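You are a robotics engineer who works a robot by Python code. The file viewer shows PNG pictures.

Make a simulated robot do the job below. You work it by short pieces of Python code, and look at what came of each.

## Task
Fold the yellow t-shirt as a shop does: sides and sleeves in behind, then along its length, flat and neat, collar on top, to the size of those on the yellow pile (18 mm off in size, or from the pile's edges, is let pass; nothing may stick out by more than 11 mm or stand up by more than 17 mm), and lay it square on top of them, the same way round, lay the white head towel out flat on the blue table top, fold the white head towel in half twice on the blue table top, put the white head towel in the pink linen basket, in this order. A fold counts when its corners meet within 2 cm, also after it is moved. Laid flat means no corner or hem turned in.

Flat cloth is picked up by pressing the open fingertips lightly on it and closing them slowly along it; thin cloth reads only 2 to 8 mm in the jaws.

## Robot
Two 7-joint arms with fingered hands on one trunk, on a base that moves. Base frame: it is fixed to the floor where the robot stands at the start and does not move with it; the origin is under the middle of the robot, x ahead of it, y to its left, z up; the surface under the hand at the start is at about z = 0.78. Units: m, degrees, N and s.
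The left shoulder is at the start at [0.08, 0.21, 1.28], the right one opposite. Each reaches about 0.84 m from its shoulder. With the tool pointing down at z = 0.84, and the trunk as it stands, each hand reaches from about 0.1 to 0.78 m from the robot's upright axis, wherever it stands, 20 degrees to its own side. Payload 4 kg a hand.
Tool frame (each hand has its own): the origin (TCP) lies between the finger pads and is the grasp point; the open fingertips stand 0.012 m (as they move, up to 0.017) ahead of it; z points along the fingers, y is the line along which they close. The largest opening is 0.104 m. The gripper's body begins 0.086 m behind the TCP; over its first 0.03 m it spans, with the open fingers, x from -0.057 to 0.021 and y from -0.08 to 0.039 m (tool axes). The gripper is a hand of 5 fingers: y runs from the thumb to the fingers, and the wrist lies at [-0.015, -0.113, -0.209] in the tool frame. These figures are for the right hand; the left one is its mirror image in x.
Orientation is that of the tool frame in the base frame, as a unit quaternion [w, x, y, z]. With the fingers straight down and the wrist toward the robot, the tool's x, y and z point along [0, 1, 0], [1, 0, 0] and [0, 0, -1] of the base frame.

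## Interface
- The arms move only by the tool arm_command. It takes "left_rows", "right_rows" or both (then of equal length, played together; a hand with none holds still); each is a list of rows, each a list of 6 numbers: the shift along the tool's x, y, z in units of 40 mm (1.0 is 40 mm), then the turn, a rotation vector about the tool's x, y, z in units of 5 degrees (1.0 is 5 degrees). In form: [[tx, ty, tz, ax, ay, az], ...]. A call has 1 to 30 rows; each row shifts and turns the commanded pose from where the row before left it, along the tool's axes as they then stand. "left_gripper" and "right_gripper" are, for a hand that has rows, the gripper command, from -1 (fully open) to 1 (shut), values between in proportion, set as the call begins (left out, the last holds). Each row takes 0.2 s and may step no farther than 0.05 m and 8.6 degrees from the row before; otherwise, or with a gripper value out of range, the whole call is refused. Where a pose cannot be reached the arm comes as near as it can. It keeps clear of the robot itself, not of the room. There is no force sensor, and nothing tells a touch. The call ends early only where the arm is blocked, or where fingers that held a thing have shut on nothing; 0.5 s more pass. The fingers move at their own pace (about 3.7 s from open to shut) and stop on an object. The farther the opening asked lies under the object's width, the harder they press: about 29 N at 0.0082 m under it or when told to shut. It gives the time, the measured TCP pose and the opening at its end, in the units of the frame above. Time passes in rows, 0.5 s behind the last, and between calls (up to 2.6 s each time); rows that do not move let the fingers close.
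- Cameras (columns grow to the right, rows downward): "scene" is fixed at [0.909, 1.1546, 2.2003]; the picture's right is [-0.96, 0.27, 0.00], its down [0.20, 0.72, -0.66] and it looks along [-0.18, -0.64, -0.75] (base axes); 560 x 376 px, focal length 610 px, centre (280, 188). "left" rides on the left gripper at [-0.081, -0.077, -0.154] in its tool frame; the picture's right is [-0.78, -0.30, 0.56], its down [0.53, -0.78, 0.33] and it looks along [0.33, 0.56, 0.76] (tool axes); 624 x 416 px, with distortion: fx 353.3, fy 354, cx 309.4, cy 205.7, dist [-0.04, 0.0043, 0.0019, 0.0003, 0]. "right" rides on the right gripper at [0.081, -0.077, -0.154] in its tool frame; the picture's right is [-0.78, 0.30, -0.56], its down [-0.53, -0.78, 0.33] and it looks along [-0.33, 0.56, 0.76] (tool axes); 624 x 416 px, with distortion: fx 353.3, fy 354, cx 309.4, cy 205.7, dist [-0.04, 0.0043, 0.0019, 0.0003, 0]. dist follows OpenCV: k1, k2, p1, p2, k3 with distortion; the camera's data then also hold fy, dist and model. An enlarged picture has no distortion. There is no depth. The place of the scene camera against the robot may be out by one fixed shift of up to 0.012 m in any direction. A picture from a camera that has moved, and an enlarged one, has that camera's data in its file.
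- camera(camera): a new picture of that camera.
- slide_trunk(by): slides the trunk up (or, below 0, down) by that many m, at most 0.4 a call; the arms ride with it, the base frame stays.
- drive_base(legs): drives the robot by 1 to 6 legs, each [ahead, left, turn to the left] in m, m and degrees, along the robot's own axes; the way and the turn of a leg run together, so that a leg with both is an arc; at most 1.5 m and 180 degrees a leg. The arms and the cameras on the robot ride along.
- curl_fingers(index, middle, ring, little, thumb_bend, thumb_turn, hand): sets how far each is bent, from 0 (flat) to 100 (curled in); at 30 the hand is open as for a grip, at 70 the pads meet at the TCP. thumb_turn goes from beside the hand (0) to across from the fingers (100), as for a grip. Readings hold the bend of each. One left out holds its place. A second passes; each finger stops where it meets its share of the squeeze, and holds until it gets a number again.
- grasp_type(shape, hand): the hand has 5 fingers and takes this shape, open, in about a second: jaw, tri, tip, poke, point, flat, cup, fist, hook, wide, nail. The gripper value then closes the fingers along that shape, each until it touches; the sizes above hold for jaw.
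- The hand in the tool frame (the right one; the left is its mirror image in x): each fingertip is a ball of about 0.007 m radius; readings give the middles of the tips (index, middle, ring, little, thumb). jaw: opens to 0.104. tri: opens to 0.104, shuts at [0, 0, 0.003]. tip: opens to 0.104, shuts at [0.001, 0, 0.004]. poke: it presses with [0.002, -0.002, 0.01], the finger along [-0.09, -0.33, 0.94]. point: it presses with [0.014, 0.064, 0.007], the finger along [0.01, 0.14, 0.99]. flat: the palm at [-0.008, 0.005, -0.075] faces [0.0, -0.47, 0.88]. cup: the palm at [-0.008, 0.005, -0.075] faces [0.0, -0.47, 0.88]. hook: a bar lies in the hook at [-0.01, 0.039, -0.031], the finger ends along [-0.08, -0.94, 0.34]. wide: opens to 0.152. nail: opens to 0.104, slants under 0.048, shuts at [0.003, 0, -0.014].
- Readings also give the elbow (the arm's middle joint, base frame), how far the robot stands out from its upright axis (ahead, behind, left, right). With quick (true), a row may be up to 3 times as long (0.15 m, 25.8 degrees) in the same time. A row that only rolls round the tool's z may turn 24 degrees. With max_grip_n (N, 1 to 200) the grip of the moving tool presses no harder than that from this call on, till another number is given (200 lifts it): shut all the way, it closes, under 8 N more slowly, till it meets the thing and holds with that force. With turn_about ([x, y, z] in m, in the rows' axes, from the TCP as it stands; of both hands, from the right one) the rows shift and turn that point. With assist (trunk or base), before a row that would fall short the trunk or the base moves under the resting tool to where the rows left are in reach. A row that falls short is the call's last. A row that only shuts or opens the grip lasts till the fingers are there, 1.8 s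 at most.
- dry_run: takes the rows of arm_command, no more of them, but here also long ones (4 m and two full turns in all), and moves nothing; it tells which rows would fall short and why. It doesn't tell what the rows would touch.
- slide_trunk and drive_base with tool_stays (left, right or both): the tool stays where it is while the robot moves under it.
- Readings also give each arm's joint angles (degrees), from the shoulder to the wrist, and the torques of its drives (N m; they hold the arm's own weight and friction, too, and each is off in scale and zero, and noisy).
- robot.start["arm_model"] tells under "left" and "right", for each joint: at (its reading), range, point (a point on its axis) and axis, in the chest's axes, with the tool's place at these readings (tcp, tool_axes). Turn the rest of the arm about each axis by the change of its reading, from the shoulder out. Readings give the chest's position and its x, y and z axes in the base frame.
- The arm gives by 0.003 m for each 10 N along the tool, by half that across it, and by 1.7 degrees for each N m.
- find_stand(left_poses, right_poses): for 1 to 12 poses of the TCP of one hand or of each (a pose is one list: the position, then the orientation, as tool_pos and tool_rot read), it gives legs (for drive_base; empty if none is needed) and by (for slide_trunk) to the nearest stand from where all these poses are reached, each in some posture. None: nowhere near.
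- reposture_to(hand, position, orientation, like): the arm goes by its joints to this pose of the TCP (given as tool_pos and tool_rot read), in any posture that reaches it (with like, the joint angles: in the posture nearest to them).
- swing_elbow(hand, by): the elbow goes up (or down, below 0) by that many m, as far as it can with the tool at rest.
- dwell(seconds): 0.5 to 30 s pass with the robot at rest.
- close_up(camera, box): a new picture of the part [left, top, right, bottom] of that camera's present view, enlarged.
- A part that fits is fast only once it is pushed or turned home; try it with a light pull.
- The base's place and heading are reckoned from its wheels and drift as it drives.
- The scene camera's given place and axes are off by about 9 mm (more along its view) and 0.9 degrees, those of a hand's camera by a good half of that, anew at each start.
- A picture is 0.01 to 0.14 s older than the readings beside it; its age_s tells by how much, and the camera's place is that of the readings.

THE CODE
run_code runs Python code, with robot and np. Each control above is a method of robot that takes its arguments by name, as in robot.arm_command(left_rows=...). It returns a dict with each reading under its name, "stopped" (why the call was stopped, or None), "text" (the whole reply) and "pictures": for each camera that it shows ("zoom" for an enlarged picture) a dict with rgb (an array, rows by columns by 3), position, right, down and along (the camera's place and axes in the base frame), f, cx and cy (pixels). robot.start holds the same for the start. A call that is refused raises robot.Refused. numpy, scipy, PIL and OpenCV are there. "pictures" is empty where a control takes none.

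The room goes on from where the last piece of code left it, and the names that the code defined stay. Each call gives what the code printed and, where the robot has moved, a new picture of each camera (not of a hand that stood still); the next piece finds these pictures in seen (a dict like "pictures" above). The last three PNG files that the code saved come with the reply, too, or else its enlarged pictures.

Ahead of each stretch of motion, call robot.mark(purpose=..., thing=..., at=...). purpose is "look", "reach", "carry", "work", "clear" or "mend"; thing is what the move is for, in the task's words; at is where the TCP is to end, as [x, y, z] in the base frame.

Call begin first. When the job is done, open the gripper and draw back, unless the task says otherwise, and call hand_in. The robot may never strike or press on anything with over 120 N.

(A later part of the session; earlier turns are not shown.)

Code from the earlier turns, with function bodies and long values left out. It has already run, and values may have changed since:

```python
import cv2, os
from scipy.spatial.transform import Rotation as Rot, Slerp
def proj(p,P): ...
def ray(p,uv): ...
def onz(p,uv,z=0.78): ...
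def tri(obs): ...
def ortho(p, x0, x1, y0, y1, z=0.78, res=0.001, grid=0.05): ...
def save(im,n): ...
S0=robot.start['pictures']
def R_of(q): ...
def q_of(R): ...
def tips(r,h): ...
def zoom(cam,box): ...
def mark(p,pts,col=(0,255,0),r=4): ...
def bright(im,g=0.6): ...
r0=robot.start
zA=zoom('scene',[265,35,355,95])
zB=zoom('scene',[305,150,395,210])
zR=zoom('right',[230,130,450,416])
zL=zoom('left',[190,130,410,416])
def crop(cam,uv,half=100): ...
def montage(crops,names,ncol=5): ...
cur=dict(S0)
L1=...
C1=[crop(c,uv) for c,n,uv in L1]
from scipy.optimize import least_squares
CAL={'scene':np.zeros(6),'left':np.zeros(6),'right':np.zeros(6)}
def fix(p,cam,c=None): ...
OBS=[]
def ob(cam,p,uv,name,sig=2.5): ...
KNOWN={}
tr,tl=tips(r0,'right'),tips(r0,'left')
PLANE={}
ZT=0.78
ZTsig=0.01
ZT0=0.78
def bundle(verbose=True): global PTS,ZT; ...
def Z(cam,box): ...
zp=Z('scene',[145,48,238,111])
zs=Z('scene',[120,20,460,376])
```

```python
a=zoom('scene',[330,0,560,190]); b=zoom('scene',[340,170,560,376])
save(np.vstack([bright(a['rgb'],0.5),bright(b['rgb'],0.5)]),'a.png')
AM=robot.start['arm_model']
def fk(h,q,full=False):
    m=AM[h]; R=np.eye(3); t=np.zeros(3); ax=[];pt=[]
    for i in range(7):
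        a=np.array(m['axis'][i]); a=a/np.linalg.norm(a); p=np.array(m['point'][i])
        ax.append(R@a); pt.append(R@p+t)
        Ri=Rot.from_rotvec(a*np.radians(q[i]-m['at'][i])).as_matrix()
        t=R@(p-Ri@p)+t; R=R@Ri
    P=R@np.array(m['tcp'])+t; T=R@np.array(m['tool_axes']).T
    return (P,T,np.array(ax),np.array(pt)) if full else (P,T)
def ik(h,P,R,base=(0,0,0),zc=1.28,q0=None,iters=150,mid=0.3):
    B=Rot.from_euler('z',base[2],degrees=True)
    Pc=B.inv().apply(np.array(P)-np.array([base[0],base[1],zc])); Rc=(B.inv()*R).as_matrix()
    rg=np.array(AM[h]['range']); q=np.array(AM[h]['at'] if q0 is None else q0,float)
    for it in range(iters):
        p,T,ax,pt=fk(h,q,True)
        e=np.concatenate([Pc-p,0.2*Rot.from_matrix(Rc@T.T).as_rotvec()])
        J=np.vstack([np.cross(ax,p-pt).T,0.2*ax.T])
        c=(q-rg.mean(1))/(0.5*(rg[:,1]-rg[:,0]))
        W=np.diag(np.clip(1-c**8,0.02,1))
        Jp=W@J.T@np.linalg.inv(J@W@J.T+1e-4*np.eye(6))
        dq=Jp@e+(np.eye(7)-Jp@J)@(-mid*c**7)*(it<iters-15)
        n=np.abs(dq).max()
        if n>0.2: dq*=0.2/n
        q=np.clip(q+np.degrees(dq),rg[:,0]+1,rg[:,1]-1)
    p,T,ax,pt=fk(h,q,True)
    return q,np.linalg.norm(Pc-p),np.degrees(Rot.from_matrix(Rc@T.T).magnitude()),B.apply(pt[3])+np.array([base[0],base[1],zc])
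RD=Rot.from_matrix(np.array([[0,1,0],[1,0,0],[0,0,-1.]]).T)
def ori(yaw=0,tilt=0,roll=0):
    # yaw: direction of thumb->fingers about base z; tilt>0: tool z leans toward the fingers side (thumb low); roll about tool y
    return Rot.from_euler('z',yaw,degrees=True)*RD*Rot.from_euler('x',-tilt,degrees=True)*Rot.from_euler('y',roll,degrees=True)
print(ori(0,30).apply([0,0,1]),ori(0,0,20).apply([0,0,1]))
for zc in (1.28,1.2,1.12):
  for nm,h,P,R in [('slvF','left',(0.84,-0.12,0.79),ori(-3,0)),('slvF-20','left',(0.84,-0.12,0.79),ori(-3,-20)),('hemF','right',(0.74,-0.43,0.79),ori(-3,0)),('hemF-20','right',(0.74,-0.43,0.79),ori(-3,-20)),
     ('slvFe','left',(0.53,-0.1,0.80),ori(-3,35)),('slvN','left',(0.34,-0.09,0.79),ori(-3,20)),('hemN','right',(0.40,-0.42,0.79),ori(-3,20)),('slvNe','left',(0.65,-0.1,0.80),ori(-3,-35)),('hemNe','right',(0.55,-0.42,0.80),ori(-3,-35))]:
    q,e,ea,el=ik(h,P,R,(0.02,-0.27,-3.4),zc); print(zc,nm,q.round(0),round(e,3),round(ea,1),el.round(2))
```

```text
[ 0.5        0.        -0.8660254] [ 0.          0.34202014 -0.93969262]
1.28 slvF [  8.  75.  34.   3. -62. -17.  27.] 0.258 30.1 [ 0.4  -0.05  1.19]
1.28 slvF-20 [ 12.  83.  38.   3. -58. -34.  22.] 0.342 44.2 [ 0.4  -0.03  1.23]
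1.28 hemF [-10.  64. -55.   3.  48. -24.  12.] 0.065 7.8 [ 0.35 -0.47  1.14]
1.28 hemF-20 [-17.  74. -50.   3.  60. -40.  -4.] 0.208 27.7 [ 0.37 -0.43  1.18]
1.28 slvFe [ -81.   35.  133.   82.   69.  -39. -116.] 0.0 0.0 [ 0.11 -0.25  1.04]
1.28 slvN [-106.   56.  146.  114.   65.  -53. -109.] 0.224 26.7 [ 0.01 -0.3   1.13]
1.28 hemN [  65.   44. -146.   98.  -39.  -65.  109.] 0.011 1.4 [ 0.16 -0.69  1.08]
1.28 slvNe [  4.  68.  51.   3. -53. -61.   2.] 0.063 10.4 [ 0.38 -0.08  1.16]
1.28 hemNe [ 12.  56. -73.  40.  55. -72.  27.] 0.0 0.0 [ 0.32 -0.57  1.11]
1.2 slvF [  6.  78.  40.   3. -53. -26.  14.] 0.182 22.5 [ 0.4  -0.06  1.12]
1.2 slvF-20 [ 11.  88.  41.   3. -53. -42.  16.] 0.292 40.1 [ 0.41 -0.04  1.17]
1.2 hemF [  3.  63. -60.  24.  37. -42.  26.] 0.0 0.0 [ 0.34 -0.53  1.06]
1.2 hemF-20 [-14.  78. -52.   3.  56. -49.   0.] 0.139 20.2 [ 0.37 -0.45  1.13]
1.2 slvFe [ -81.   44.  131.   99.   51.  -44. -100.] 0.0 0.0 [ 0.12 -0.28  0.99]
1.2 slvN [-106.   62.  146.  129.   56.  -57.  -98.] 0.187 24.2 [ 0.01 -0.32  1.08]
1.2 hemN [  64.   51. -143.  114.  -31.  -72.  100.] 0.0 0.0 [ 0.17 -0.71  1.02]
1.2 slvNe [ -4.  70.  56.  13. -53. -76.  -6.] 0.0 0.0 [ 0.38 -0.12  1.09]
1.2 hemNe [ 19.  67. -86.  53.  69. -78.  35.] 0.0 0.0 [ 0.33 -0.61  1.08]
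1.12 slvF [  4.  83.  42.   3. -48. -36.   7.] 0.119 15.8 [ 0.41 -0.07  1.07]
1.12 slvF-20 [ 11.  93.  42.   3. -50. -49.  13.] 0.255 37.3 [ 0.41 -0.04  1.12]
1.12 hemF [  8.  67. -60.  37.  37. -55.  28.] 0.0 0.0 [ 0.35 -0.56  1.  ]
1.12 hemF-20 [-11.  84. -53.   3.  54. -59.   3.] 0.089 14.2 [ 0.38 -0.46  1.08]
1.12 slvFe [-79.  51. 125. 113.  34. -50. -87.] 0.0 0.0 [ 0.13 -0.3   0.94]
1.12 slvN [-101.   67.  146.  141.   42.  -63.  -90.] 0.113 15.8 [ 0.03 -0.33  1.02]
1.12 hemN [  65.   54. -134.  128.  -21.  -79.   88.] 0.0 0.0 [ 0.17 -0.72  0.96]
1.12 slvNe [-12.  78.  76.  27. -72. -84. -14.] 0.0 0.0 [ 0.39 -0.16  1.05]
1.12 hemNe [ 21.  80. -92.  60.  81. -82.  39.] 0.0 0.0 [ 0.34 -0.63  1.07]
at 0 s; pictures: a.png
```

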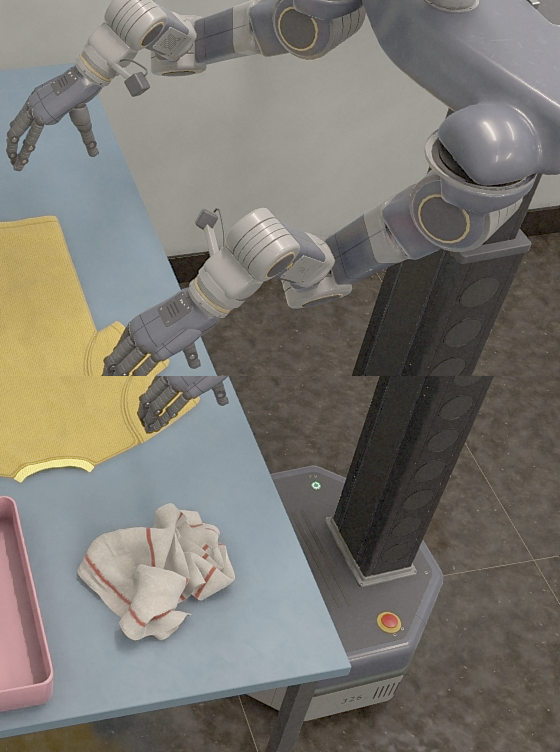

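```python
bb=fix(b,'scene'); aa=fix(a,'scene')
for z in (0.2,0.25,0.3,0.35):
    print(z,[onz(bb,uv,z).round(3)[:2] for uv in [(327,146),(362,210),(412,203),(312,90),(443,205),(410,285)]])
print('wall',onz(aa,(180,283),0).round(2),onz(aa,(550,238),0).round(2))
print('leg',[onz(bb,(300,310),z).round(2) for z in (0.74,0.7)])
print('table corners',onz(bb,(349,291),0.778).round(3),onz(aa,(97,64),0.778).round(3))
qr=AM['right']['at']; print(fk('left',qr)[0],fk('right',qr)[0],fk('left',qr)[1].round(2),fk('right',qr)[1].round(2))
QN=np.array([40,55,-64,100,42,-90,36.])
for bx,zc in ((0.12,1.28),(0.12,1.2),(0.16,1.2),(0.05,1.2),(0.05,1.28)):
  for nm,h,P,R in [('slvF','left',(0.83,-0.12,0.79),ori(-3,0)),('slvF-20','left',(0.83,-0.12,0.79),ori(-3,-20)),('hemF','right',(0.74,-0.43,0.79),ori(-3,0)),('hemF-20','right',(0.74,-0.43,0.79),ori(-3,-20)),
     ('slvFe','left',(0.53,-0.1,0.80),ori(-3,35)),('slvN','left',(0.35,-0.09,0.79),ori(-3,10)),('hemN','right',(0.40,-0.42,0.79),ori(-3,10)),('slvNe','left',(0.65,-0.1,0.80),ori(-3,-35)),('hemNe','right',(0.55,-0.42,0.80),ori(-3,-35))]:
    q,e,ea,el=ik(h,P,R,(bx,-0.27,-3.4),zc,QN); print(bx,zc,nm,q.round(0),round(e,3),round(ea,1),el.round(2))
```

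```text
0.2 [array([-0.08 , -0.115]), array([-0.083,  0.059]), array([-0.195,  0.07 ]), array([-0.113, -0.273]), array([-0.257,  0.091]), array([-0.099,  0.248])]
0.25 [array([-0.056, -0.084]), array([-0.058,  0.086]), array([-0.167,  0.097]), array([-0.088, -0.238]), array([-0.228,  0.117]), array([-0.074,  0.271])]
0.3 [array([-0.031, -0.052]), array([-0.033,  0.114]), array([-0.14 ,  0.124]), array([-0.063, -0.202]), array([-0.199,  0.144]), array([-0.049,  0.293])]
0.35 [array([-0.007, -0.021]), array([-0.009,  0.141]), array([-0.112,  0.151]), array([-0.037, -0.167]), array([-0.17,  0.17]), array([-0.024,  0.316])]
wall [-0.14 -0.97  0.  ] [-1.19 -0.88  0.  ]
leg [array([0.35, 0.49, 0.74]), array([0.33, 0.47, 0.7 ])]
table corners [0.28  0.496 0.778] [ 0.169 -0.883  0.778]
[ 0.45632714  0.23201935 -0.19670256] [ 0.4563 -0.2302 -0.1963] [[-0.  1.  0.]
 [ 1.  0. -0.]
 [-0.  0. -1.]] [[ 0.  1.  0.]
 [ 1. -0. -0.]
 [-0.  0. -1.]]
0.12 1.28 slvF [ 10.  55. -60.  22.  38. -32.  19.] 0.0 0.0 [ 0.45 -0.02  1.1 ]
0.12 1.28 slvF-20 [ -7.  70. -50.   3.  58. -42.  -7.] 0.136 18.7 [ 0.49 -0.1   1.17]
0.12 1.28 hemF [ 18.  43. -65.  51.  16. -45.  40.] 0.0 0.0 [ 0.36 -0.57  1.06]
0.12 1.28 hemF-20 [  3.  58. -60.  23.  45. -55.  20.] 0.0 0.0 [ 0.43 -0.53  1.11]
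0.12 1.28 slvFe [ 104.   42. -146.   94.  -80.  -48.  121.] 0.117 13.5 [0.16 0.14 1.07]
0.12 1.28 slvN [ 106.   55. -146.  135. -110. -114.   78.] 0.507 106.8 [0.14 0.18 1.12]
0.12 1.28 hemN [  64.   51. -146.  112.  -32.  -77.  114.] 0.12 16.1 [ 0.27 -0.71  1.1 ]
0.12 1.28 slvNe [ 28.  54. -78.  49.  54. -74.  23.] 0.0 0.0 [0.42 0.05 1.1 ]
0.12 1.28 hemNe [ 33.  49. -89.  71.  49. -77.  42.] 0.0 0.0 [ 0.35 -0.63  1.08]
0.12 1.2 slvF [ 19.  57. -61.  41.  33. -47.  24.] 0.0 0.0 [0.44 0.02 1.03]
0.12 1.2 slvF-20 [ -2.  74. -57.   3.  58. -54.  -1.] 0.05 7.6 [ 0.5  -0.08  1.11]
0.12 1.2 hemF [ 23.  47. -66.  64.  20. -58.  39.] 0.0 0.0 [ 0.37 -0.6   0.99]
0.12 1.2 hemF-20 [ 12.  62. -66.  40.  47. -67.  27.] 0.0 0.0 [ 0.43 -0.57  1.05]
0.12 1.2 slvFe [  97.   50. -146.  111.  -64.  -54.  108.] 0.08 9.6 [0.18 0.18 1.02]
0.12 1.2 slvN [  37.   42. -146.  129.  -47. -114.   94.] 0.193 24.1 [0.38 0.06 0.99]
0.12 1.2 hemN [  54.   59. -146.  126.  -23.  -88.  114.] 0.067 9.5 [ 0.32 -0.71  1.06]
0.12 1.2 slvNe [ 33.  67. -90.  61.  69. -78.  30.] 0.0 0.0 [0.44 0.09 1.08]
0.12 1.2 hemNe [ 35.  66. -97.  82.  65. -79.  51.] 0.0 0.0 [ 0.39 -0.67  1.08]
0.16 1.2 slvF [ 26.  51. -64.  56.  27. -53.  28.] 0.0 0.0 [0.45 0.04 1.  ]
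0.16 1.2 slvF-20 [ 11.  65. -61.  27.  50. -63.  14.] 0.0 0.0 [ 0.51 -0.01  1.07]
0.16 1.2 hemF [ 30.  42. -69.  75.  16. -62.  40.] 0.0 0.0 [ 0.38 -0.61  0.97]
0.16 1.2 hemF-20 [ 20.  59. -73.  56.  46. -71.  34.] 0.0 0.0 [ 0.45 -0.6   1.04]
0.16 1.2 slvFe [ 106.   56. -146.  118.  -75.  -58.  111.] 0.181 22.7 [0.18 0.18 1.04]
0.16 1.2 slvN [ 106.   75. -146.  136. -153.  -62.   97.] 0.414 127.7 [0.17 0.22 1.14]
0.16 1.2 hemN [  38.   61. -146.  130.  -20. -102.  131.] 0.107 17.1 [ 0.42 -0.67  1.07]
0.16 1.2 slvNe [ 40.  67. -94.  73.  67. -78.  36.] 0.0 0.0 [0.46 0.12 1.08]
0.16 1.2 hemNe [  40.   65. -101.   91.   63.  -79.   56.] 0.0 0.0 [ 0.41 -0.68  1.08]
0.05 1.2 slvF [ -2.  72. -58.   3.  61. -31.  -3.] 0.065 8.1 [ 0.42 -0.07  1.1 ]
0.05 1.2 slvF-20 [-10.  82. -49.   3.  59. -46. -12.] 0.215 30.4 [ 0.43 -0.12  1.15]
0.05 1.2 hemF [ 10.  58. -61.  40.  30. -48.  32.] 0.0 0.0 [ 0.35 -0.56  1.03]
0.05 1.2 hemF-20 [-10.  75. -56.   3.  56. -53.   5.] 0.061 9.2 [ 0.4  -0.47  1.11]
0.05 1.2 slvFe [  84.   47. -139.  103.  -54.  -49.  105.] 0.0 0.0 [0.17 0.17 1.01]
0.05 1.2 slvN [ 106.   62. -146.  131.  -34.  -56.   85.] 0.134 16.8 [0.07 0.2  1.07]
0.05 1.2 hemN [  64.   53. -141.  119.  -17.  -74.   94.] 0.0 0.0 [ 0.2  -0.72  1.03]
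0.05 1.2 slvNe [ 18.  68. -76.  34.  65. -78.  15.] 0.0 0.0 [0.4  0.02 1.08]
0.05 1.2 hemNe [ 24.  67. -90.  63.  68. -78.  40.] 0.0 0.0 [ 0.35 -0.63  1.08]
0.05 1.28 slvF [ -6.  69. -45.   3.  61. -20. -15.] 0.17 20.0 [ 0.41 -0.1   1.16]
0.05 1.28 slvF-20 [-12.  78. -46.   3.  63. -37. -17.] 0.273 36.0 [ 0.42 -0.13  1.2 ]
0.05 1.28 hemF [  1.  56. -60.  19.  33. -32.  29.] 0.0 0.0 [ 0.36 -0.52  1.11]
0.05 1.28 hemF-20 [-14.  71. -51.   3.  56. -42.   0.] 0.145 19.7 [ 0.39 -0.45  1.17]
0.05 1.28 slvFe [  85.   38. -141.   85.  -70.  -45.  119.] 0.0 0.0 [0.16 0.13 1.05]
0.05 1.28 slvN [ 106.   56. -146.  117.  -45.  -50.   94.] 0.183 21.0 [0.07 0.19 1.13]
0.05 1.28 hemN [  64.   47. -146.  104.  -26.  -65.  102.] 0.003 0.4 [ 0.19 -0.7   1.09]
0.05 1.28 slvNe [  7.  62. -61.  13.  55. -67.   6.] 0.0 0.0 [ 0.4  -0.03  1.13]
0.05 1.28 hemNe [ 19.  54. -79.  51.  54. -74.  32.] 0.0 0.0 [ 0.33 -0.59  1.1 ]
at 0 s; pictures: none, as the robot has not moved
```

```python
from scipy.interpolate import CubicSpline, PchipInterpolator
from scipy.spatial.transform import RotationSpline
ZT=0.778
ODO=np.zeros(3) # world = Rz(ODO[2])*told + ODO[:2]
def t2w(P,R=None):
    B=Rot.from_euler('z',ODO[2]); Pw=B.apply(P)+np.array([ODO[0],ODO[1],0])
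    return Pw if R is None else (Pw,B*R)
def w2t(P,R=None):
    B=Rot.from_euler('z',-ODO[2]); Pt=B.apply(np.array(P,float)-np.array([ODO[0],ODO[1],0]))
    return Pt if R is None else (Pt,B*R)
def W(p,cam):
    q=fix(p,cam)
    if cam!='scene':
        B=Rot.from_euler('z',ODO[2]); q['position']=t2w(q['position'])
        for k in('right','down','along'): q[k]=B.apply(q[k])
    return q
def Z(cam,box): return W(zoom(cam,box),cam)
def cam(c):
    global cur
    p=robot.camera(camera=c)['pictures'][c]; cur[c]=p; return W(p,c)
last=robot.start
CMD={h:(np.array(last[h+'_tool_pos']),R_of(last[h+'_tool_rot'])) for h in('left','right')} # told frame
def sync(r,hands=('left','right')):
    global last
    last=r
    for h in hands: CMD[h]=(np.array(r[h+'_tool_pos']),R_of(r[h+'_tool_rot']))
def pose(h): return t2w(*CMD[h])
def meas(h): return t2w(np.array(last[h+'_tool_pos']),R_of(last[h+'_tool_rot']))
def wtips(h): return t2w(tips(last,h))
def torows(h,poses):
    p,R=CMD[h]; rows=[]
    for P,Q in poses:
        P,Q=w2t(P,Q)
        rows.append([float(v) for v in np.concatenate([R.inv().apply(P-p)/0.04,np.degrees((R.inv()*Q).as_rotvec())/5])]); p,R=P,Q
    return rows,(p,R)
def report(r,hands=('left','right')):
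    print('t',r.get('time'),'stopped',r['stopped'],'base',r['robot x, y, heading'],'chest z',r['chest position'][2])
    for h in hands:
        P,R=meas(h); Pc,Rc=pose(h)
        print(h,P.round(4),'err mm',((P-Pc)*1000).round(1),'deg',round(np.degrees((Rc.inv()*R).magnitude()),1),'gap',r[h+'_finger_gap'],'q',np.round(r[h+'_joint angles']).astype(int).tolist(),'elb',np.round(r[h+'_elbow'],2))
def play(L=None,R=None,gl=None,gr=None,dry=False,quiet=False,**kw):
    global last
    n=max(len(L or []),len(R or []))
    if L: L=list(L)+[L[-1]]*(n-len(L))
    if R: R=list(R)+[R[-1]]*(n-len(R))
    for s in range(0,n,30):
        a={}; end={}
        for h,X,g in(('left',L,gl),('right',R,gr)):
            if X:
                a[h+'_rows'],end[h]=torows(h,X[s:s+30])
                if g is not None and not dry and s==0: a[h+'_gripper']=float(g)
        if dry:
            r=robot.dry_run(**a); print(r['text'][:900]); return r
        r=robot.arm_command(**a,**kw); last=r
        CMD.update(end)
        if r['stopped']:
            print('STOPPED',r['stopped']); print(r['text'][:500]); report(r,list(end)); sync(r,list(end)); return r
    if not quiet: report(r,list(end))
    return r
def ease(n):
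    t=np.arange(1,n+1)/n
    return 0.35*t+0.65*(3*t*t-2*t**3)
def path(h,wps,n,start=None,ts=None):
    P0,R0=pose(h) if start is None else start
    Ps=np.array([P0]+[w[0] for w in wps],float); Rs=Rot.concatenate([R0]+[w[1] for w in wps])
    if ts is None:
        d=np.linalg.norm(np.diff(Ps,axis=0),axis=1)+0.15*(Rs[:-1].inv()*Rs[1:]).magnitude()+1e-4
        ts=np.concatenate([[0],np.cumsum(d)])/d.sum()
    t=np.clip(ease(n),0,ts[-1]); Pi=PchipInterpolator(ts,Ps)(t); Ri=Slerp(ts,Rs)(t)
    return [(Pi[i],Ri[i]) for i in range(n)]
def hold(h,n): return [pose(h)]*n
def gval(gap): return float(np.clip(1-2*gap/0.104,-1,1))
def mk(purpose,thing,P): robot.mark(purpose=purpose,thing=thing,at=[float(v) for v in w2t(P)])
def margin(h,q):
    rg=np.array(AM[h]['range']); m=np.minimum(q-rg[:,0],rg[:,1]-q); return m.min(),int(m.argmin())+1
def check(h,poses,base,zc,q0=None,pr=False):
    q=QN if q0 is None else q0; worst=(999,0); em=0; els=[]
    for P,R in poses:
        q,e,ea,el=ik(h,P,R,base,zc,q,iters=70); worst=min(worst,margin(h,q)); em=max(em,e); els.append(el)
        if pr: print('  ',h,np.round(P,3),q.round(0),round(e,3),el.round(2))
    return round(worst[0]),worst[1],round(em,3)
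# shirt frame
O=np.array([0.5698,-0.4452,0]); SA=-3.4
U=Rot.from_euler('z',SA,degrees=True).apply([0,1,0]); V=Rot.from_euler('z',SA,degrees=True).apply([1,0,0])
def sp(v,u,z): return O+v*V+u*U+np.array([0,0,z])
def sc(P): d=np.array(P)-O; return np.array([d@V,d@U])
for n,P in PTS.items(): print(n,sc(P).round(4))
NL=[(sp(-0.24,0.37,0.79),ori(SA,0)),(sp(-0.15,0.37,0.9),ori(SA,0)),(sp(-0.09,0.37,0.93),ori(SA,-10)),(sp(0.06,0.37,0.8),ori(SA,-35))]
NR=[(sp(-0.15,0.03,0.79),ori(SA,0)),(sp(-0.1,0.03,0.85),ori(SA,-10)),(sp(-0.03,0.03,0.8),ori(SA,-35))]
for bx in(-0.06,-0.03,0,0.03):
    for zc in(1.28,1.22,1.16):
        print(bx,zc,check('left',NL,(bx,-0.22,SA),zc),check('right',NR,(bx,-0.22,SA),zc))
```

```text
colF [0.0584 0.504 ]
colFi [0.0681 0.4939]
colN [-0.0575  0.5047]
colNi [-0.0675  0.4945]
hemF [0.1824 0.0002]
hemN [-0.1824 -0.0003]
pitF [0.185  0.2944]
pitN [-0.1844  0.2952]
slvFb [0.2208 0.279 ]
slvFt [0.2834 0.3783]
slvNb [-0.219   0.2799]
slvNt [-0.2817  0.3809]
-0.06 1.28 (1, 4, np.float64(0.228)) (1, 4, np.float64(0.048))
-0.06 1.22 (1, 4, np.float64(0.184)) (10, 4, np.float64(0.0))
-0.06 1.16 (1, 4, np.float64(0.15)) (23, 4, np.float64(0.0))
-0.03 1.28 (1, 4, np.float64(0.175)) (16, 4, np.float64(0.0))
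-0.03 1.22 (1, 4, np.float64(0.127)) (31, 4, np.float64(0.0))
-0.03 1.16 (1, 4, np.float64(0.09)) (34, 6, np.float64(0.0))
0 1.28 (1, 4, np.float64(0.116)) (28, 3, np.float64(0.0))
0 1.22 (1, 4, np.float64(0.061)) (33, 3, np.float64(0.0))
0 1.16 (1, 4, np.float64(0.018)) (33, 4, np.float64(0.0))
0.03 1.28 (1, 3, np.float64(0.045)) (18, 3, np.float64(0.0))
0.03 1.22 (1, 3, np.float64(0.003)) (24, 3, np.float64(0.0))
0.03 1.16 (8, 3, np.float64(0.0)) (28, 4, np.float64(0.0))
at 0 s; pictures: none, as the robot has not moved
```

```python
def leg(x,y,hd):
    b=last['robot x, y, heading']; T=w2t([x,y,0]); hd=hd-np.degrees(ODO[2])
    d=Rot.from_euler('z',-b[2],degrees=True).apply([T[0]-b[0],T[1]-b[1],0])[:2]; th=np.radians(hd-b[2])
    if abs(th)>1e-4:
        M=np.array([[np.sin(th),-(1-np.cos(th))],[1-np.cos(th),np.sin(th)]])/th; d=np.linalg.solve(M,d)
    return [float(d[0]),float(d[1]),float(np.degrees(th))]
mk('reach','yellow t-shirt',sp(-0.245,0.37,0.86))
r=robot.drive_base(legs=[leg(0.015,-0.22,SA)]); sync(r); report(r)
r=robot.slide_trunk(by=-0.09); sync(r); report(r)
print(r['pictures'].keys())
```

```text
t 2.3 stopped None base [0.0125, -0.2218, -3.7] chest z 1.28
left [ 0.4685 -0.0764  1.0315] err mm [0. 0. 0.] deg 0.0 gap 0.1037 q [-58, 37, 64, 123, -26, -98, -26] elb [ 0.17 -0.18  1.03]
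right [ 0.4611 -0.4828  1.0809] err mm [0. 0. 0.] deg 0.0 gap 0.1037 q [59, 57, -64, 119, 43, -98, 36] elb [ 0.18 -0.66  1.11]
t 4.0 stopped None base [0.0125, -0.2217, -3.7] chest z 1.1904
left [ 0.468  -0.0753  0.9424] err mm [0. 0. 0.] deg 0.0 gap 0.1037 q [-58, 37, 64, 123, -26, -98, -26] elb [ 0.17 -0.18  0.95]
right [ 0.4601 -0.4815  0.9919] err mm [0. 0. 0.] deg 0.0 gap 0.1037 q [59, 57, -64, 120, 43, -98, 36] elb [ 0.18 -0.66  1.02]
dict_keys([])
at 4 s; pictures: scene, right, left
```

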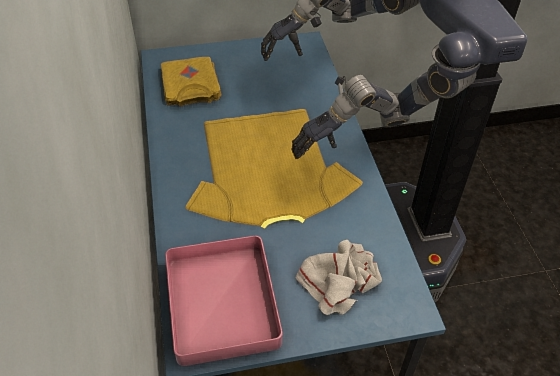

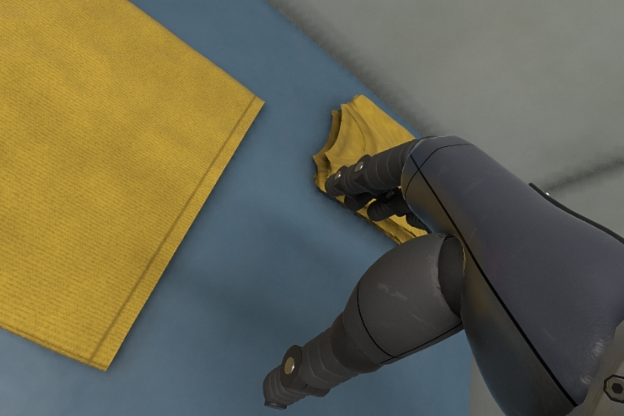

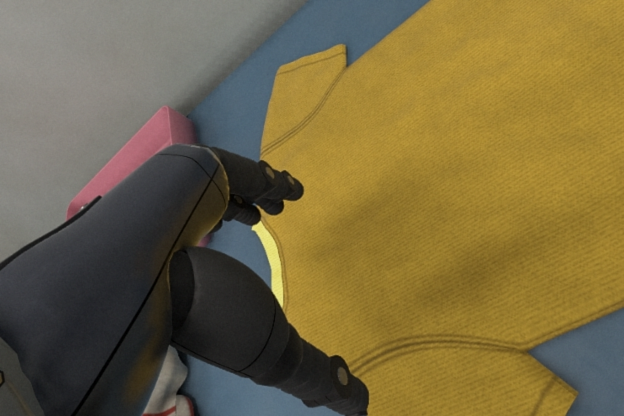

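```python
for c in('scene','left','right'): cam(c)
def px(c,P): return proj(W(cur[c],c),P)
L2=[('right','hemF',(264,102)),('right','hemN',(106,371)),('right','pile',(332,112)),('right','pile',(314,160)),('left','slvFt',(277,69)),('left','slvFb',(346,45)),('left','pitF',(347,67)),('left','pitN',(529,351)),('left','slvNb',(577,391)),('left','colF',(253,228)),
('scene','r0',px('scene',wtips('right')[0])),('scene','r4',px('scene',wtips('right')[4])),('scene','l4',px('scene',wtips('left')[4])),('scene','slvNt',(362,183)),('scene','slvNb',(338,163))]
C2=[crop(c,uv) for c,n,uv in L2]
save(montage(C2,[c[0]+':'+n for c,n,uv in L2]),'m.png')
for (c,n,uv),q in zip(L2,C2):
    P=PTS.get(n)
    if n in('r0','r4'): P=wtips('right')[int(n[1])]
    if n=='l4': P=wtips('left')[4]
    if P is not None: print(c,n,proj(W(q,c),P).round(0))
zpr=zoom('right',[285,85,435,185]); save(bright(zpr['rgb'],0.7),'p.png')
```

```text
right hemF [126. 114.]
right hemN [150. 112.]
left slvFt [129.  84.]
left slvFb [114.  87.]
left pitF [111.  87.]
left pitN [107.  73.]
left slvNb [144.  82.]
left colF [102.  90.]
scene r0 [100. 100.]
scene r4 [101. 101.]
scene l4 [101. 100.]
scene slvNt [104.  97.]
scene slvNb [85. 98.]
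at 4 s; pictures: m.png, p.png
```

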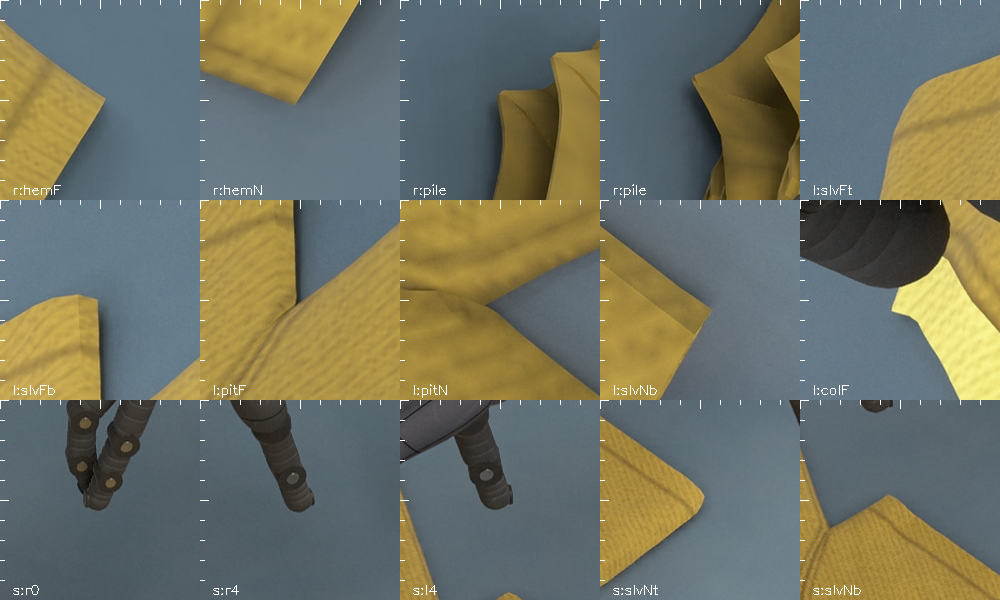

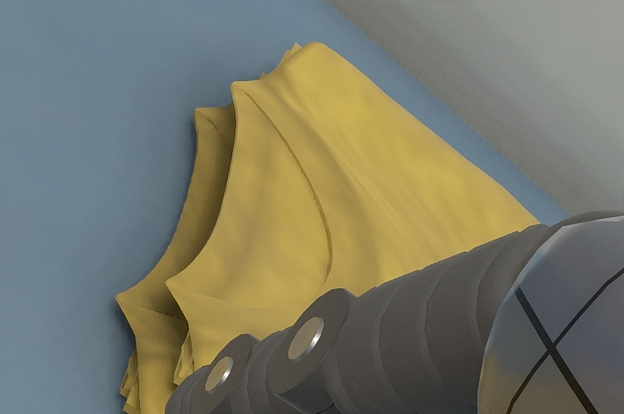

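```python
STAND=0; ODOS={0:np.zeros(3)}
OBS=[o+(0,) for o in OBS]
KST={n:0 for n in KNOWN}
def ob(cam,p,uv,name,sig=2.5): OBS.append((cam,{k:v for k,v in p.items() if k!='rgb'},np.array(uv,float),name,sig,STAND))
def known(name,P): KNOWN[name]=np.array(P); KST[name]=STAND
def newstand():
    global STAND
    ODOS[STAND+1]=ODOS[STAND].copy(); STAND+=1
def bundle(verbose=True):
    global ZT,PTS,ODO
    names=sorted({o[3] for o in OBS if o[3] not in KNOWN}); cams=['scene','left','right']; ns=STAND
    def init(n):
        if n in PTS: return PTS[n]
        o=next(o for o in OBS if o[3]==n); return onz(fix(o[1],o[0]),o[2],0.79)
    x0=np.concatenate([CAL[c] for c in cams]+[[ZT]]+[init(n) for n in names]+[ODOS[k+1] for k in range(ns)])
    b0=19+3*len(names)
    def res(x):
        r=[]; P={n:x[19+3*i:22+3*i] for i,n in enumerate(names)}
        od=[np.zeros(3)]+[x[b0+3*k:b0+3*k+3] for k in range(ns)]
        Bs=[Rot.from_euler('z',o[2]).as_matrix() for o in od]; Ts=[np.array([o[0],o[1],0]) for o in od]
        for n in KNOWN: P[n]=Bs[KST[n]]@KNOWN[n]+Ts[KST[n]]
        for cam,p,uv,n,s,st in OBS:
            j=cams.index(cam); X=P[n] if cam=='scene' else Bs[st].T@(P[n]-Ts[st])
            r+=list((proj(fix(p,cam,x[6*j:6*j+6]),X)-uv)/s)
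        for j,c in enumerate(cams):
            k=1 if j==0 else 0.55
            r+=list(x[6*j:6*j+3]/(k*np.array([0.008,0.008,0.012] if j==0 else [0.006,0.006,0.008])))+list(x[6*j+3:6*j+6]/(k*np.radians(0.7)))
        r.append((x[18]-ZT0)/ZTsig)
        for k in range(ns): r+=list((od[k+1]-od[k])/np.array([0.006,0.006,0.008]))
        for n in names:
            if n in PLANE: r.append((P[n][2]-x[18]-PLANE[n][0])/PLANE[n][1])
        return np.array(r)
    s=least_squares(res,x0,x_scale=0.01,loss='soft_l1',f_scale=1.5); x=s.x
    for j,c in enumerate(cams): CAL[c]=x[6*j:6*j+6]
    ZT=x[18]; PTS={n:x[19+3*i:22+3*i] for i,n in enumerate(names)}
    for k in range(ns): ODOS[k+1]=x[b0+3*k:b0+3*k+3]
    ODO=ODOS[STAND].copy()
    cov=np.linalg.pinv(s.jac.T@s.jac); sd=np.sqrt(np.diag(cov))
    print('ODO',(ODO*1000).round(1),'ZT',round(ZT,4),round(sd[18],4),'cost',round(s.cost,1),len(OBS))
    if verbose:
        for c in cams: print(c,(CAL[c][:3]*1000).round(1),np.degrees(CAL[c][3:]).round(2))
        for i,n in enumerate(names): print(n,PTS[n].round(4),(sd[19+3*i:22+3*i]*1000).round(1))
    print([(o[0][0],o[3],o[5],s.fun[2*i:2*i+2].round(1).tolist()) for i,o in enumerate(OBS) if np.abs(s.fun[2*i:2*i+2]).max()>2])
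newstand()
for i,n,uv,s in[(0,'hemF',(105,100),6),(1,'hemN',(96,103),8),(4,'slvFt',(120,84),10),(5,'slvFb',(97,99),6),(6,'pitF',(98,104),5),(7,'pitN',(86,105),6),(8,'slvNb',(110,112),10),(9,'colF',(92,111),5),(14,'slvNb',(90,96),3)]:
    ob(L2[i][0],C2[i],uv,n,s)
known('r0b',tips(last,'right')[0]); known('r4b',tips(last,'right')[4]); known('l4b',tips(last,'left')[4])
ob('scene',C2[10],(97,98),'r0b',2); ob('scene',C2[11],(98,99),'r4b',2); ob('scene',C2[12],(97,97),'l4b',2)
zpraw=zoom('scene',[145,48,238,111])
for n,a_,b_ in[('pTF',(425,643),(233,82)),('pTN',(778,591),(166,280)),('pLF',(434,699),(195,109)),('pLN',(783,657),(116,297))]:
    ob('scene',zpraw,np.array(a_)/2-0.25,n,1.5); ob('right',zpr,b_,n,2.5)
bundle()
```

```text
ODO [ 1.5 -2.9 -1.2] ZT 0.7787 0.0017 cost 13.7 56
scene [ 1.2 -3.2 -6.2] [ 0.62 -0.42 -1.09]
left [-1.2 -3.1 -0.9] [ 0.27  0.12 -0.01]
right [-1.9  0.1 -2.5] [ 0.21 -0.6   0.13]
colF [0.6575 0.055  0.7826] [1.4 1.5 1.7]
colFi [0.6668 0.0444 0.7832] [1.4 1.6 1.8]
colN [0.5423 0.0624 0.7828] [1.2 1.5 2. ]
colNi [0.5318 0.0528 0.7835] [1.2 1.5 2. ]
hemF [ 0.7513 -0.4533  0.7839] [2.4 2.6 2.2]
hemN [ 0.388  -0.4302  0.7845] [2.  2.2 2.4]
pLF [ 0.8171 -0.5536  0.787 ] [2.1 3.  2.2]
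pLN [ 0.7126 -0.5466  0.7876] [1.9 2.7 2.1]
pTF [ 0.8174 -0.5557  0.8075] [2.  3.  2.1]
pTN [ 0.7117 -0.5526  0.8088] [1.9 2.6 2. ]
pitF [ 0.7714 -0.1614  0.7834] [1.7 1.9 1.8]
pitN [ 0.4031 -0.1389  0.7835] [1.2 1.3 1.9]
slvFb [ 0.8065 -0.1787  0.7843] [2.3 2.2 2.1]
slvFt [ 0.8749 -0.0844  0.7835] [2.6 2.5 2.3]
slvNb [ 0.3681 -0.1516  0.7858] [1.4 1.6 2.3]
slvNt [ 0.3117 -0.0477  0.7837] [2.8 3.6 2.6]
[]
at 4 s; pictures: 059_zoom.png
```

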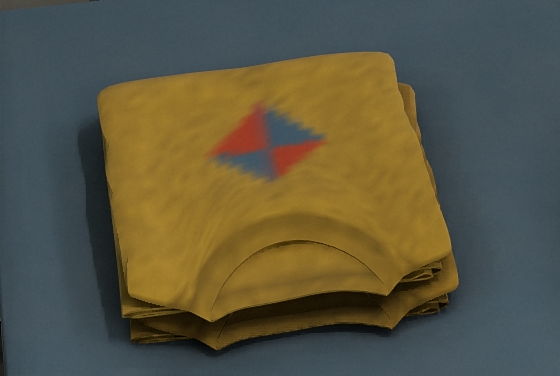

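```python
ZT=0.779
O=np.array([0.5697,-0.4418,0]); 
for n in('hemN','hemF','slvNt','slvFt','colN','colF','pitN','pitF'): print(n,sc(PTS[n]).round(4))
G0=0.034; HS=G0/2+0.007
gL=(-0.274+HS,0.372); gR=(-0.179+HS,0.03)
PL=sp(gL[0]+0.02,gL[1],0.88); RL=ori(SA,0)
q,e,ea,el=ik('left',PL,RL,last['robot x, y, heading'],1.19,QN); print(q.round(0),e,el)
mk('reach','yellow t-shirt near sleeve',sp(gL[0],gL[1],0.795))
Pt,Rt=w2t(PL,RL)
r=robot.reposture_to(hand='left',position=Pt.tolist(),orientation=q_of(Rt),like=q.tolist()); sync(r,['left']); report(r)
L=path('left',[(sp(gL[0],gL[1],0.815),RL)],13)
Rr=path('right',[(sp(gR[0],gR[1]-0.005,0.87),RL),(sp(gR[0],gR[1],0.815),RL)],13)
r=play(L,Rr,gval(G0),gval(G0))
print(r['left_fingertips'],r['right_fingertips'],r['left_bend'],r['right_bend'])
```

```text
hemN [-0.1821  0.0008]
hemF [ 0.1819 -0.0007]
slvNt [-0.2809  0.3781]
slvFt [0.2834 0.3749]
colN [-0.0573  0.5017]
colF [0.0582 0.5011]
pitN [-0.1842  0.2925]
pitF [0.1847 0.2918]
[  75.   69. -120.  138.   18.  -76.   75.] 1.2412670766236366e-16 [0.17996457 0.25734321 1.09113813]
t 9.8 stopped None base [0.0125, -0.2217, -3.7] chest z 1.1899
left [ 0.3624 -0.0565  0.8794] err mm [0. 0. 0.] deg 0.0 gap 0.1037 q [78, 67, -121, 139, 17, -76, 73] elb [0.17 0.26 1.08]
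right [ 0.4618 -0.484   0.9913] err mm [ 0.8  1.  -0.6] deg 0.1 gap 0.1037 q [59, 57, -64, 119, 43, -98, 36] elb [ 0.18 -0.66  1.02]
t 13.5 stopped None base [0.0125, -0.2217, -3.7] chest z 1.1903
left [ 0.3423 -0.0558  0.8157] err mm [ 0.1 -0.2  0.7] deg 0.2 gap 0.034 q [84, 62, -140, 133, -2, -68, 79] elb [0.14 0.26 1.06]
right [ 0.4169 -0.402   0.8155] err mm [0.2 0.6 0.5] deg 0.3 gap 0.0331 q [75, 36, -111, 118, 6, -76, 49] elb [ 0.1  -0.62  0.95]
[[-0.0059, 0.0238, 0.0037], [0.0106, 0.0244, 0.0031], [0.0276, 0.0254, -0.0003], [0.0433, 0.0257, -0.0121], [0.0003, -0.0244, 0.0033]] [[0.0057, 0.024, 0.004], [-0.0102, 0.0242, 0.0034], [-0.0272, 0.0253, 0.0002], [-0.0432, 0.0277, -0.0121], [0.0002, -0.0247, 0.0027]] [57.0, 57.0, 57.0, 57.0, 57.0, 100.0] [57.0, 57.0, 57.0, 57.0, 57.0, 100.0]
at 13 s; pictures: scene, right, left
```

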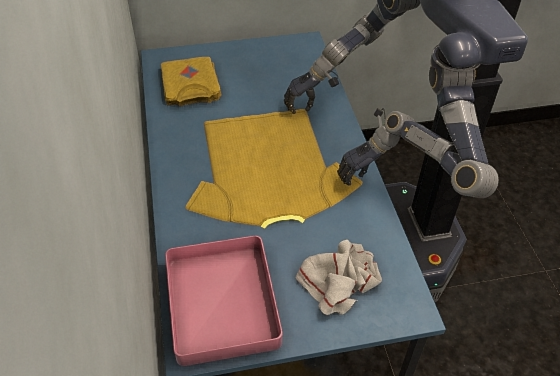

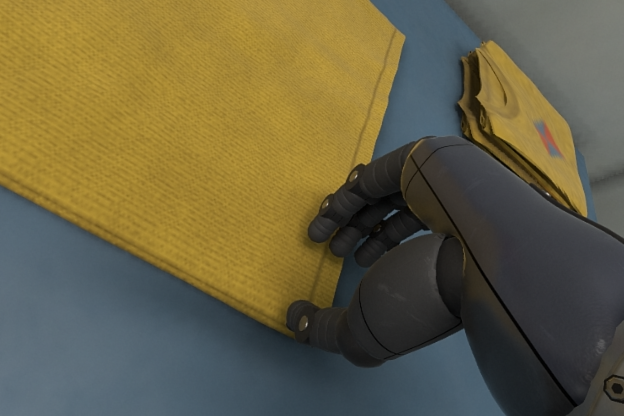

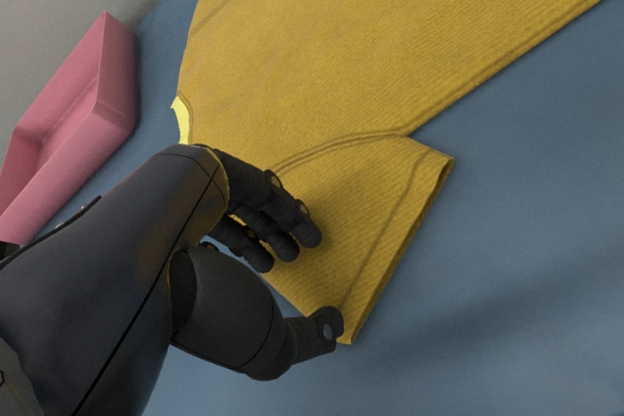

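```python
def landing(h,z=0.782):
    T=wtips(h).copy(); T[:,2]=z; return T
zl=Z('left',[230,130,480,390]); zr=Z('right',[220,170,440,390])
save(np.vstack([bright(mark(zl,landing('left')),0.75),bright(mark(zr,landing('right')),0.75)]),'a.png')
zpr2=zoom('right',[440,30,610,220]); save(bright(zpr2['rgb'],0.7),'p.png')
print(last['left_joint torques'],last['right_joint torques'])
```

```text
[-0.13, 6.21, 2.44, 5.37, -0.86, 0.07, -0.01] [-1.0, 3.87, 3.03, 5.7, -0.39, 0.47, -0.02]
at 13 s; pictures: a.png, p.png
```

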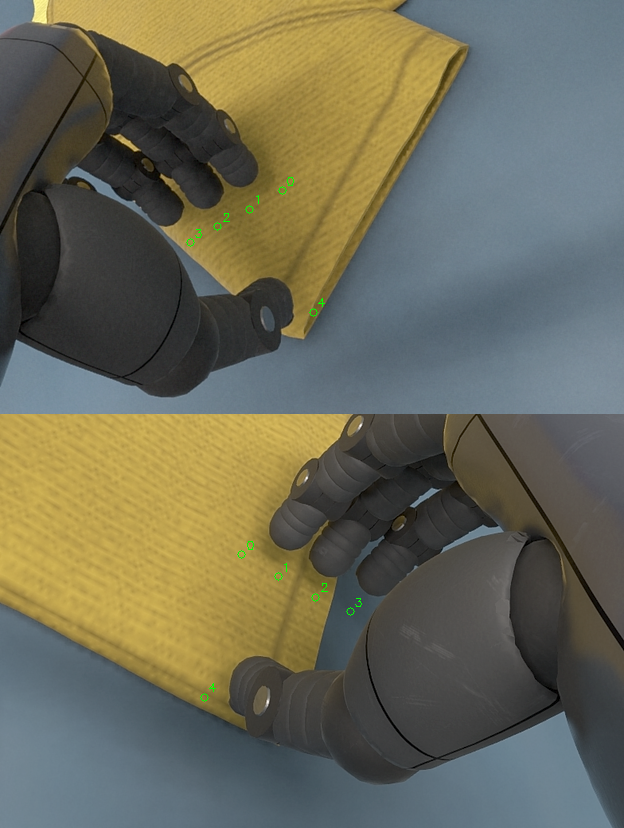

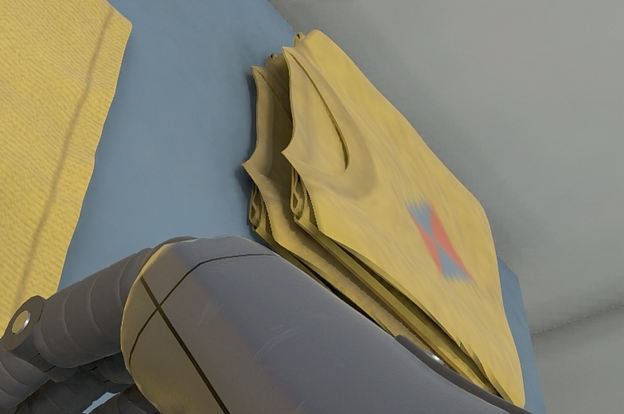

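```python
def force(h,tau0,r=None):
    r=r or last
    p,T,ax,pt=fk(h,r[h+'_joint angles'],True); J=np.cross(ax,p-pt)
    d=np.array(r[h+'_joint torques'])-np.array(tau0)
    return -np.linalg.lstsq(J,d,rcond=None)[0]
t0={h:last[h+'_joint torques'] for h in('left','right')}
gL=(gL[0]+0.002,gL[1]); gR=(gR[0]-0.001,gR[1])
r=play(path('left',[(sp(*gL,0.790),RL)],5),path('right',[(sp(*gR,0.790),RL)],5))
for h in('left','right'): print(force(h,t0[h]).round(1),r[h+'_fingertips'],r[h+'_joint torques'])
def hz(name='a.png',bl=[230,130,480,390],br=[170,130,420,390]):
    zl=Z('left',bl); zr=Z('right',br)
    save(np.vstack([bright(zl['rgb'],0.75),bright(zr['rgb'],0.75)]),name); return zl,zr
_=hz()
```

```text
t 14.9 stopped None base [0.0125, -0.2217, -3.7] chest z 1.1906
left [ 0.3439 -0.0562  0.7935] err mm [-0.3 -0.5  3.5] deg 0.3 gap 0.0344 q [84, 61, -143, 129, -5, -65, 80] elb [0.14 0.25 1.06]
right [ 0.4164 -0.4025  0.7924] err mm [0.7 0.1 2.4] deg 0.4 gap 0.0331 q [78, 36, -116, 115, 4, -71, 50] elb [ 0.09 -0.62  0.95]
[-1.7  0.9  7.3] [[-0.0059, 0.0238, 0.0037], [0.0106, 0.0244, 0.0031], [0.0276, 0.0254, -0.0003], [0.0433, 0.0257, -0.0121], [0.0003, -0.0244, 0.0033]] [-0.59, 6.07, 1.56, 3.4, -0.23, 0.05, -0.07]
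[-0.3 -1.7  5.3] [[0.0057, 0.024, 0.004], [-0.0102, 0.0242, 0.0034], [-0.0272, 0.0253, 0.0002], [-0.0432, 0.0277, -0.0121], [0.0002, -0.0247, 0.0027]] [-1.2, 2.67, 1.75, 4.36, 0.05, 0.23, 0.01]
at 15 s; pictures: scene, right, left, a.png
```

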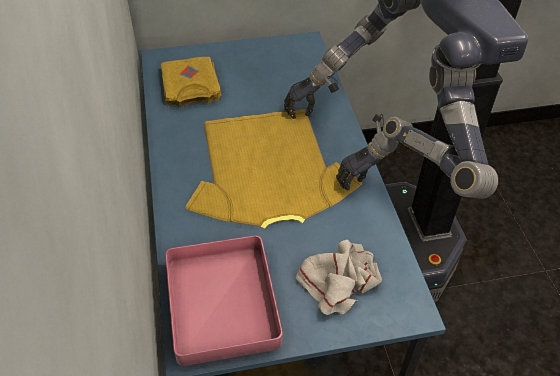

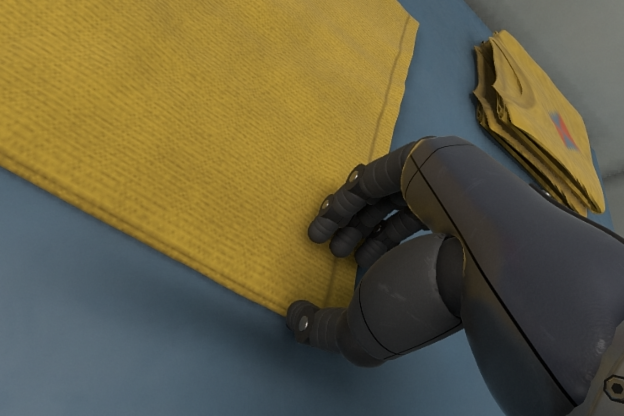

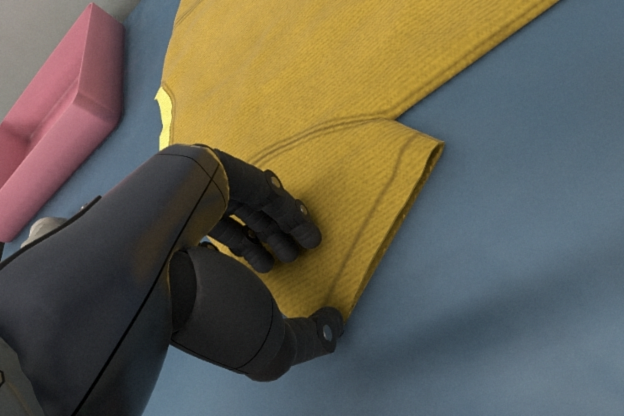

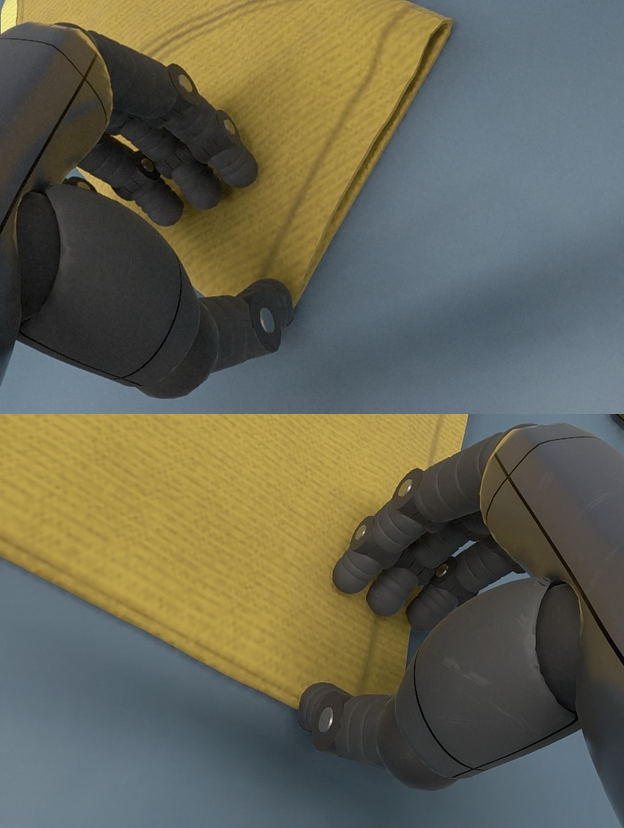

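```python
def lin(h,d,n,extra=0):
    P,R=pose(h); return [(P+np.array(d)*(i+1)/n,R) for i in range(n)]+[(P+np.array(d),R)]*extra
mk('work','yellow t-shirt near side: pinch',pose('left')[0]+0.013*V)
r=play(lin('left',0.013*V,5,2),lin('right',0.013*V,5,2),1,1)
for h in('left','right'): print(force(h,t0[h]).round(1),r[h+'_fingertips'],r[h+'_bend'])
_=hz()
```

```text
t 16.8 stopped None base [0.0125, -0.2217, -3.7] chest z 1.1904
left [ 0.3569 -0.0576  0.7937] err mm [-0.2 -1.1  3.7] deg 0.3 gap 0.0 q [82, 60, -139, 127, -2, -65, 79] elb [0.15 0.25 1.06]
right [ 0.4293 -0.4027  0.7929] err mm [0.6 0.6 2.9] deg 0.3 gap 0.0 q [74, 35, -112, 113, 5, -71, 49] elb [ 0.1  -0.61  0.95]
[-1.8 -1.   6.7] [[-0.0062, 0.0023, 0.0041], [0.0098, 0.0025, 0.0035], [0.0279, -0.0013, 0.001], [0.0425, 0.0016, -0.0117], [0.0008, -0.0102, 0.0037]] [70.0, 71.0, 72.0, 72.0, 69.0, 100.0]
[-0.4 -0.8  6.3] [[0.0058, 0.0069, 0.0039], [-0.0113, 0.0045, 0.0038], [-0.0279, -0.0007, 0.0003], [-0.0433, 0.0025, -0.0117], [0.0009, -0.0084, 0.0045]] [69.0, 71.0, 72.0, 72.0, 70.0, 100.0]
at 17 s; pictures: scene, right, left, a.png
```

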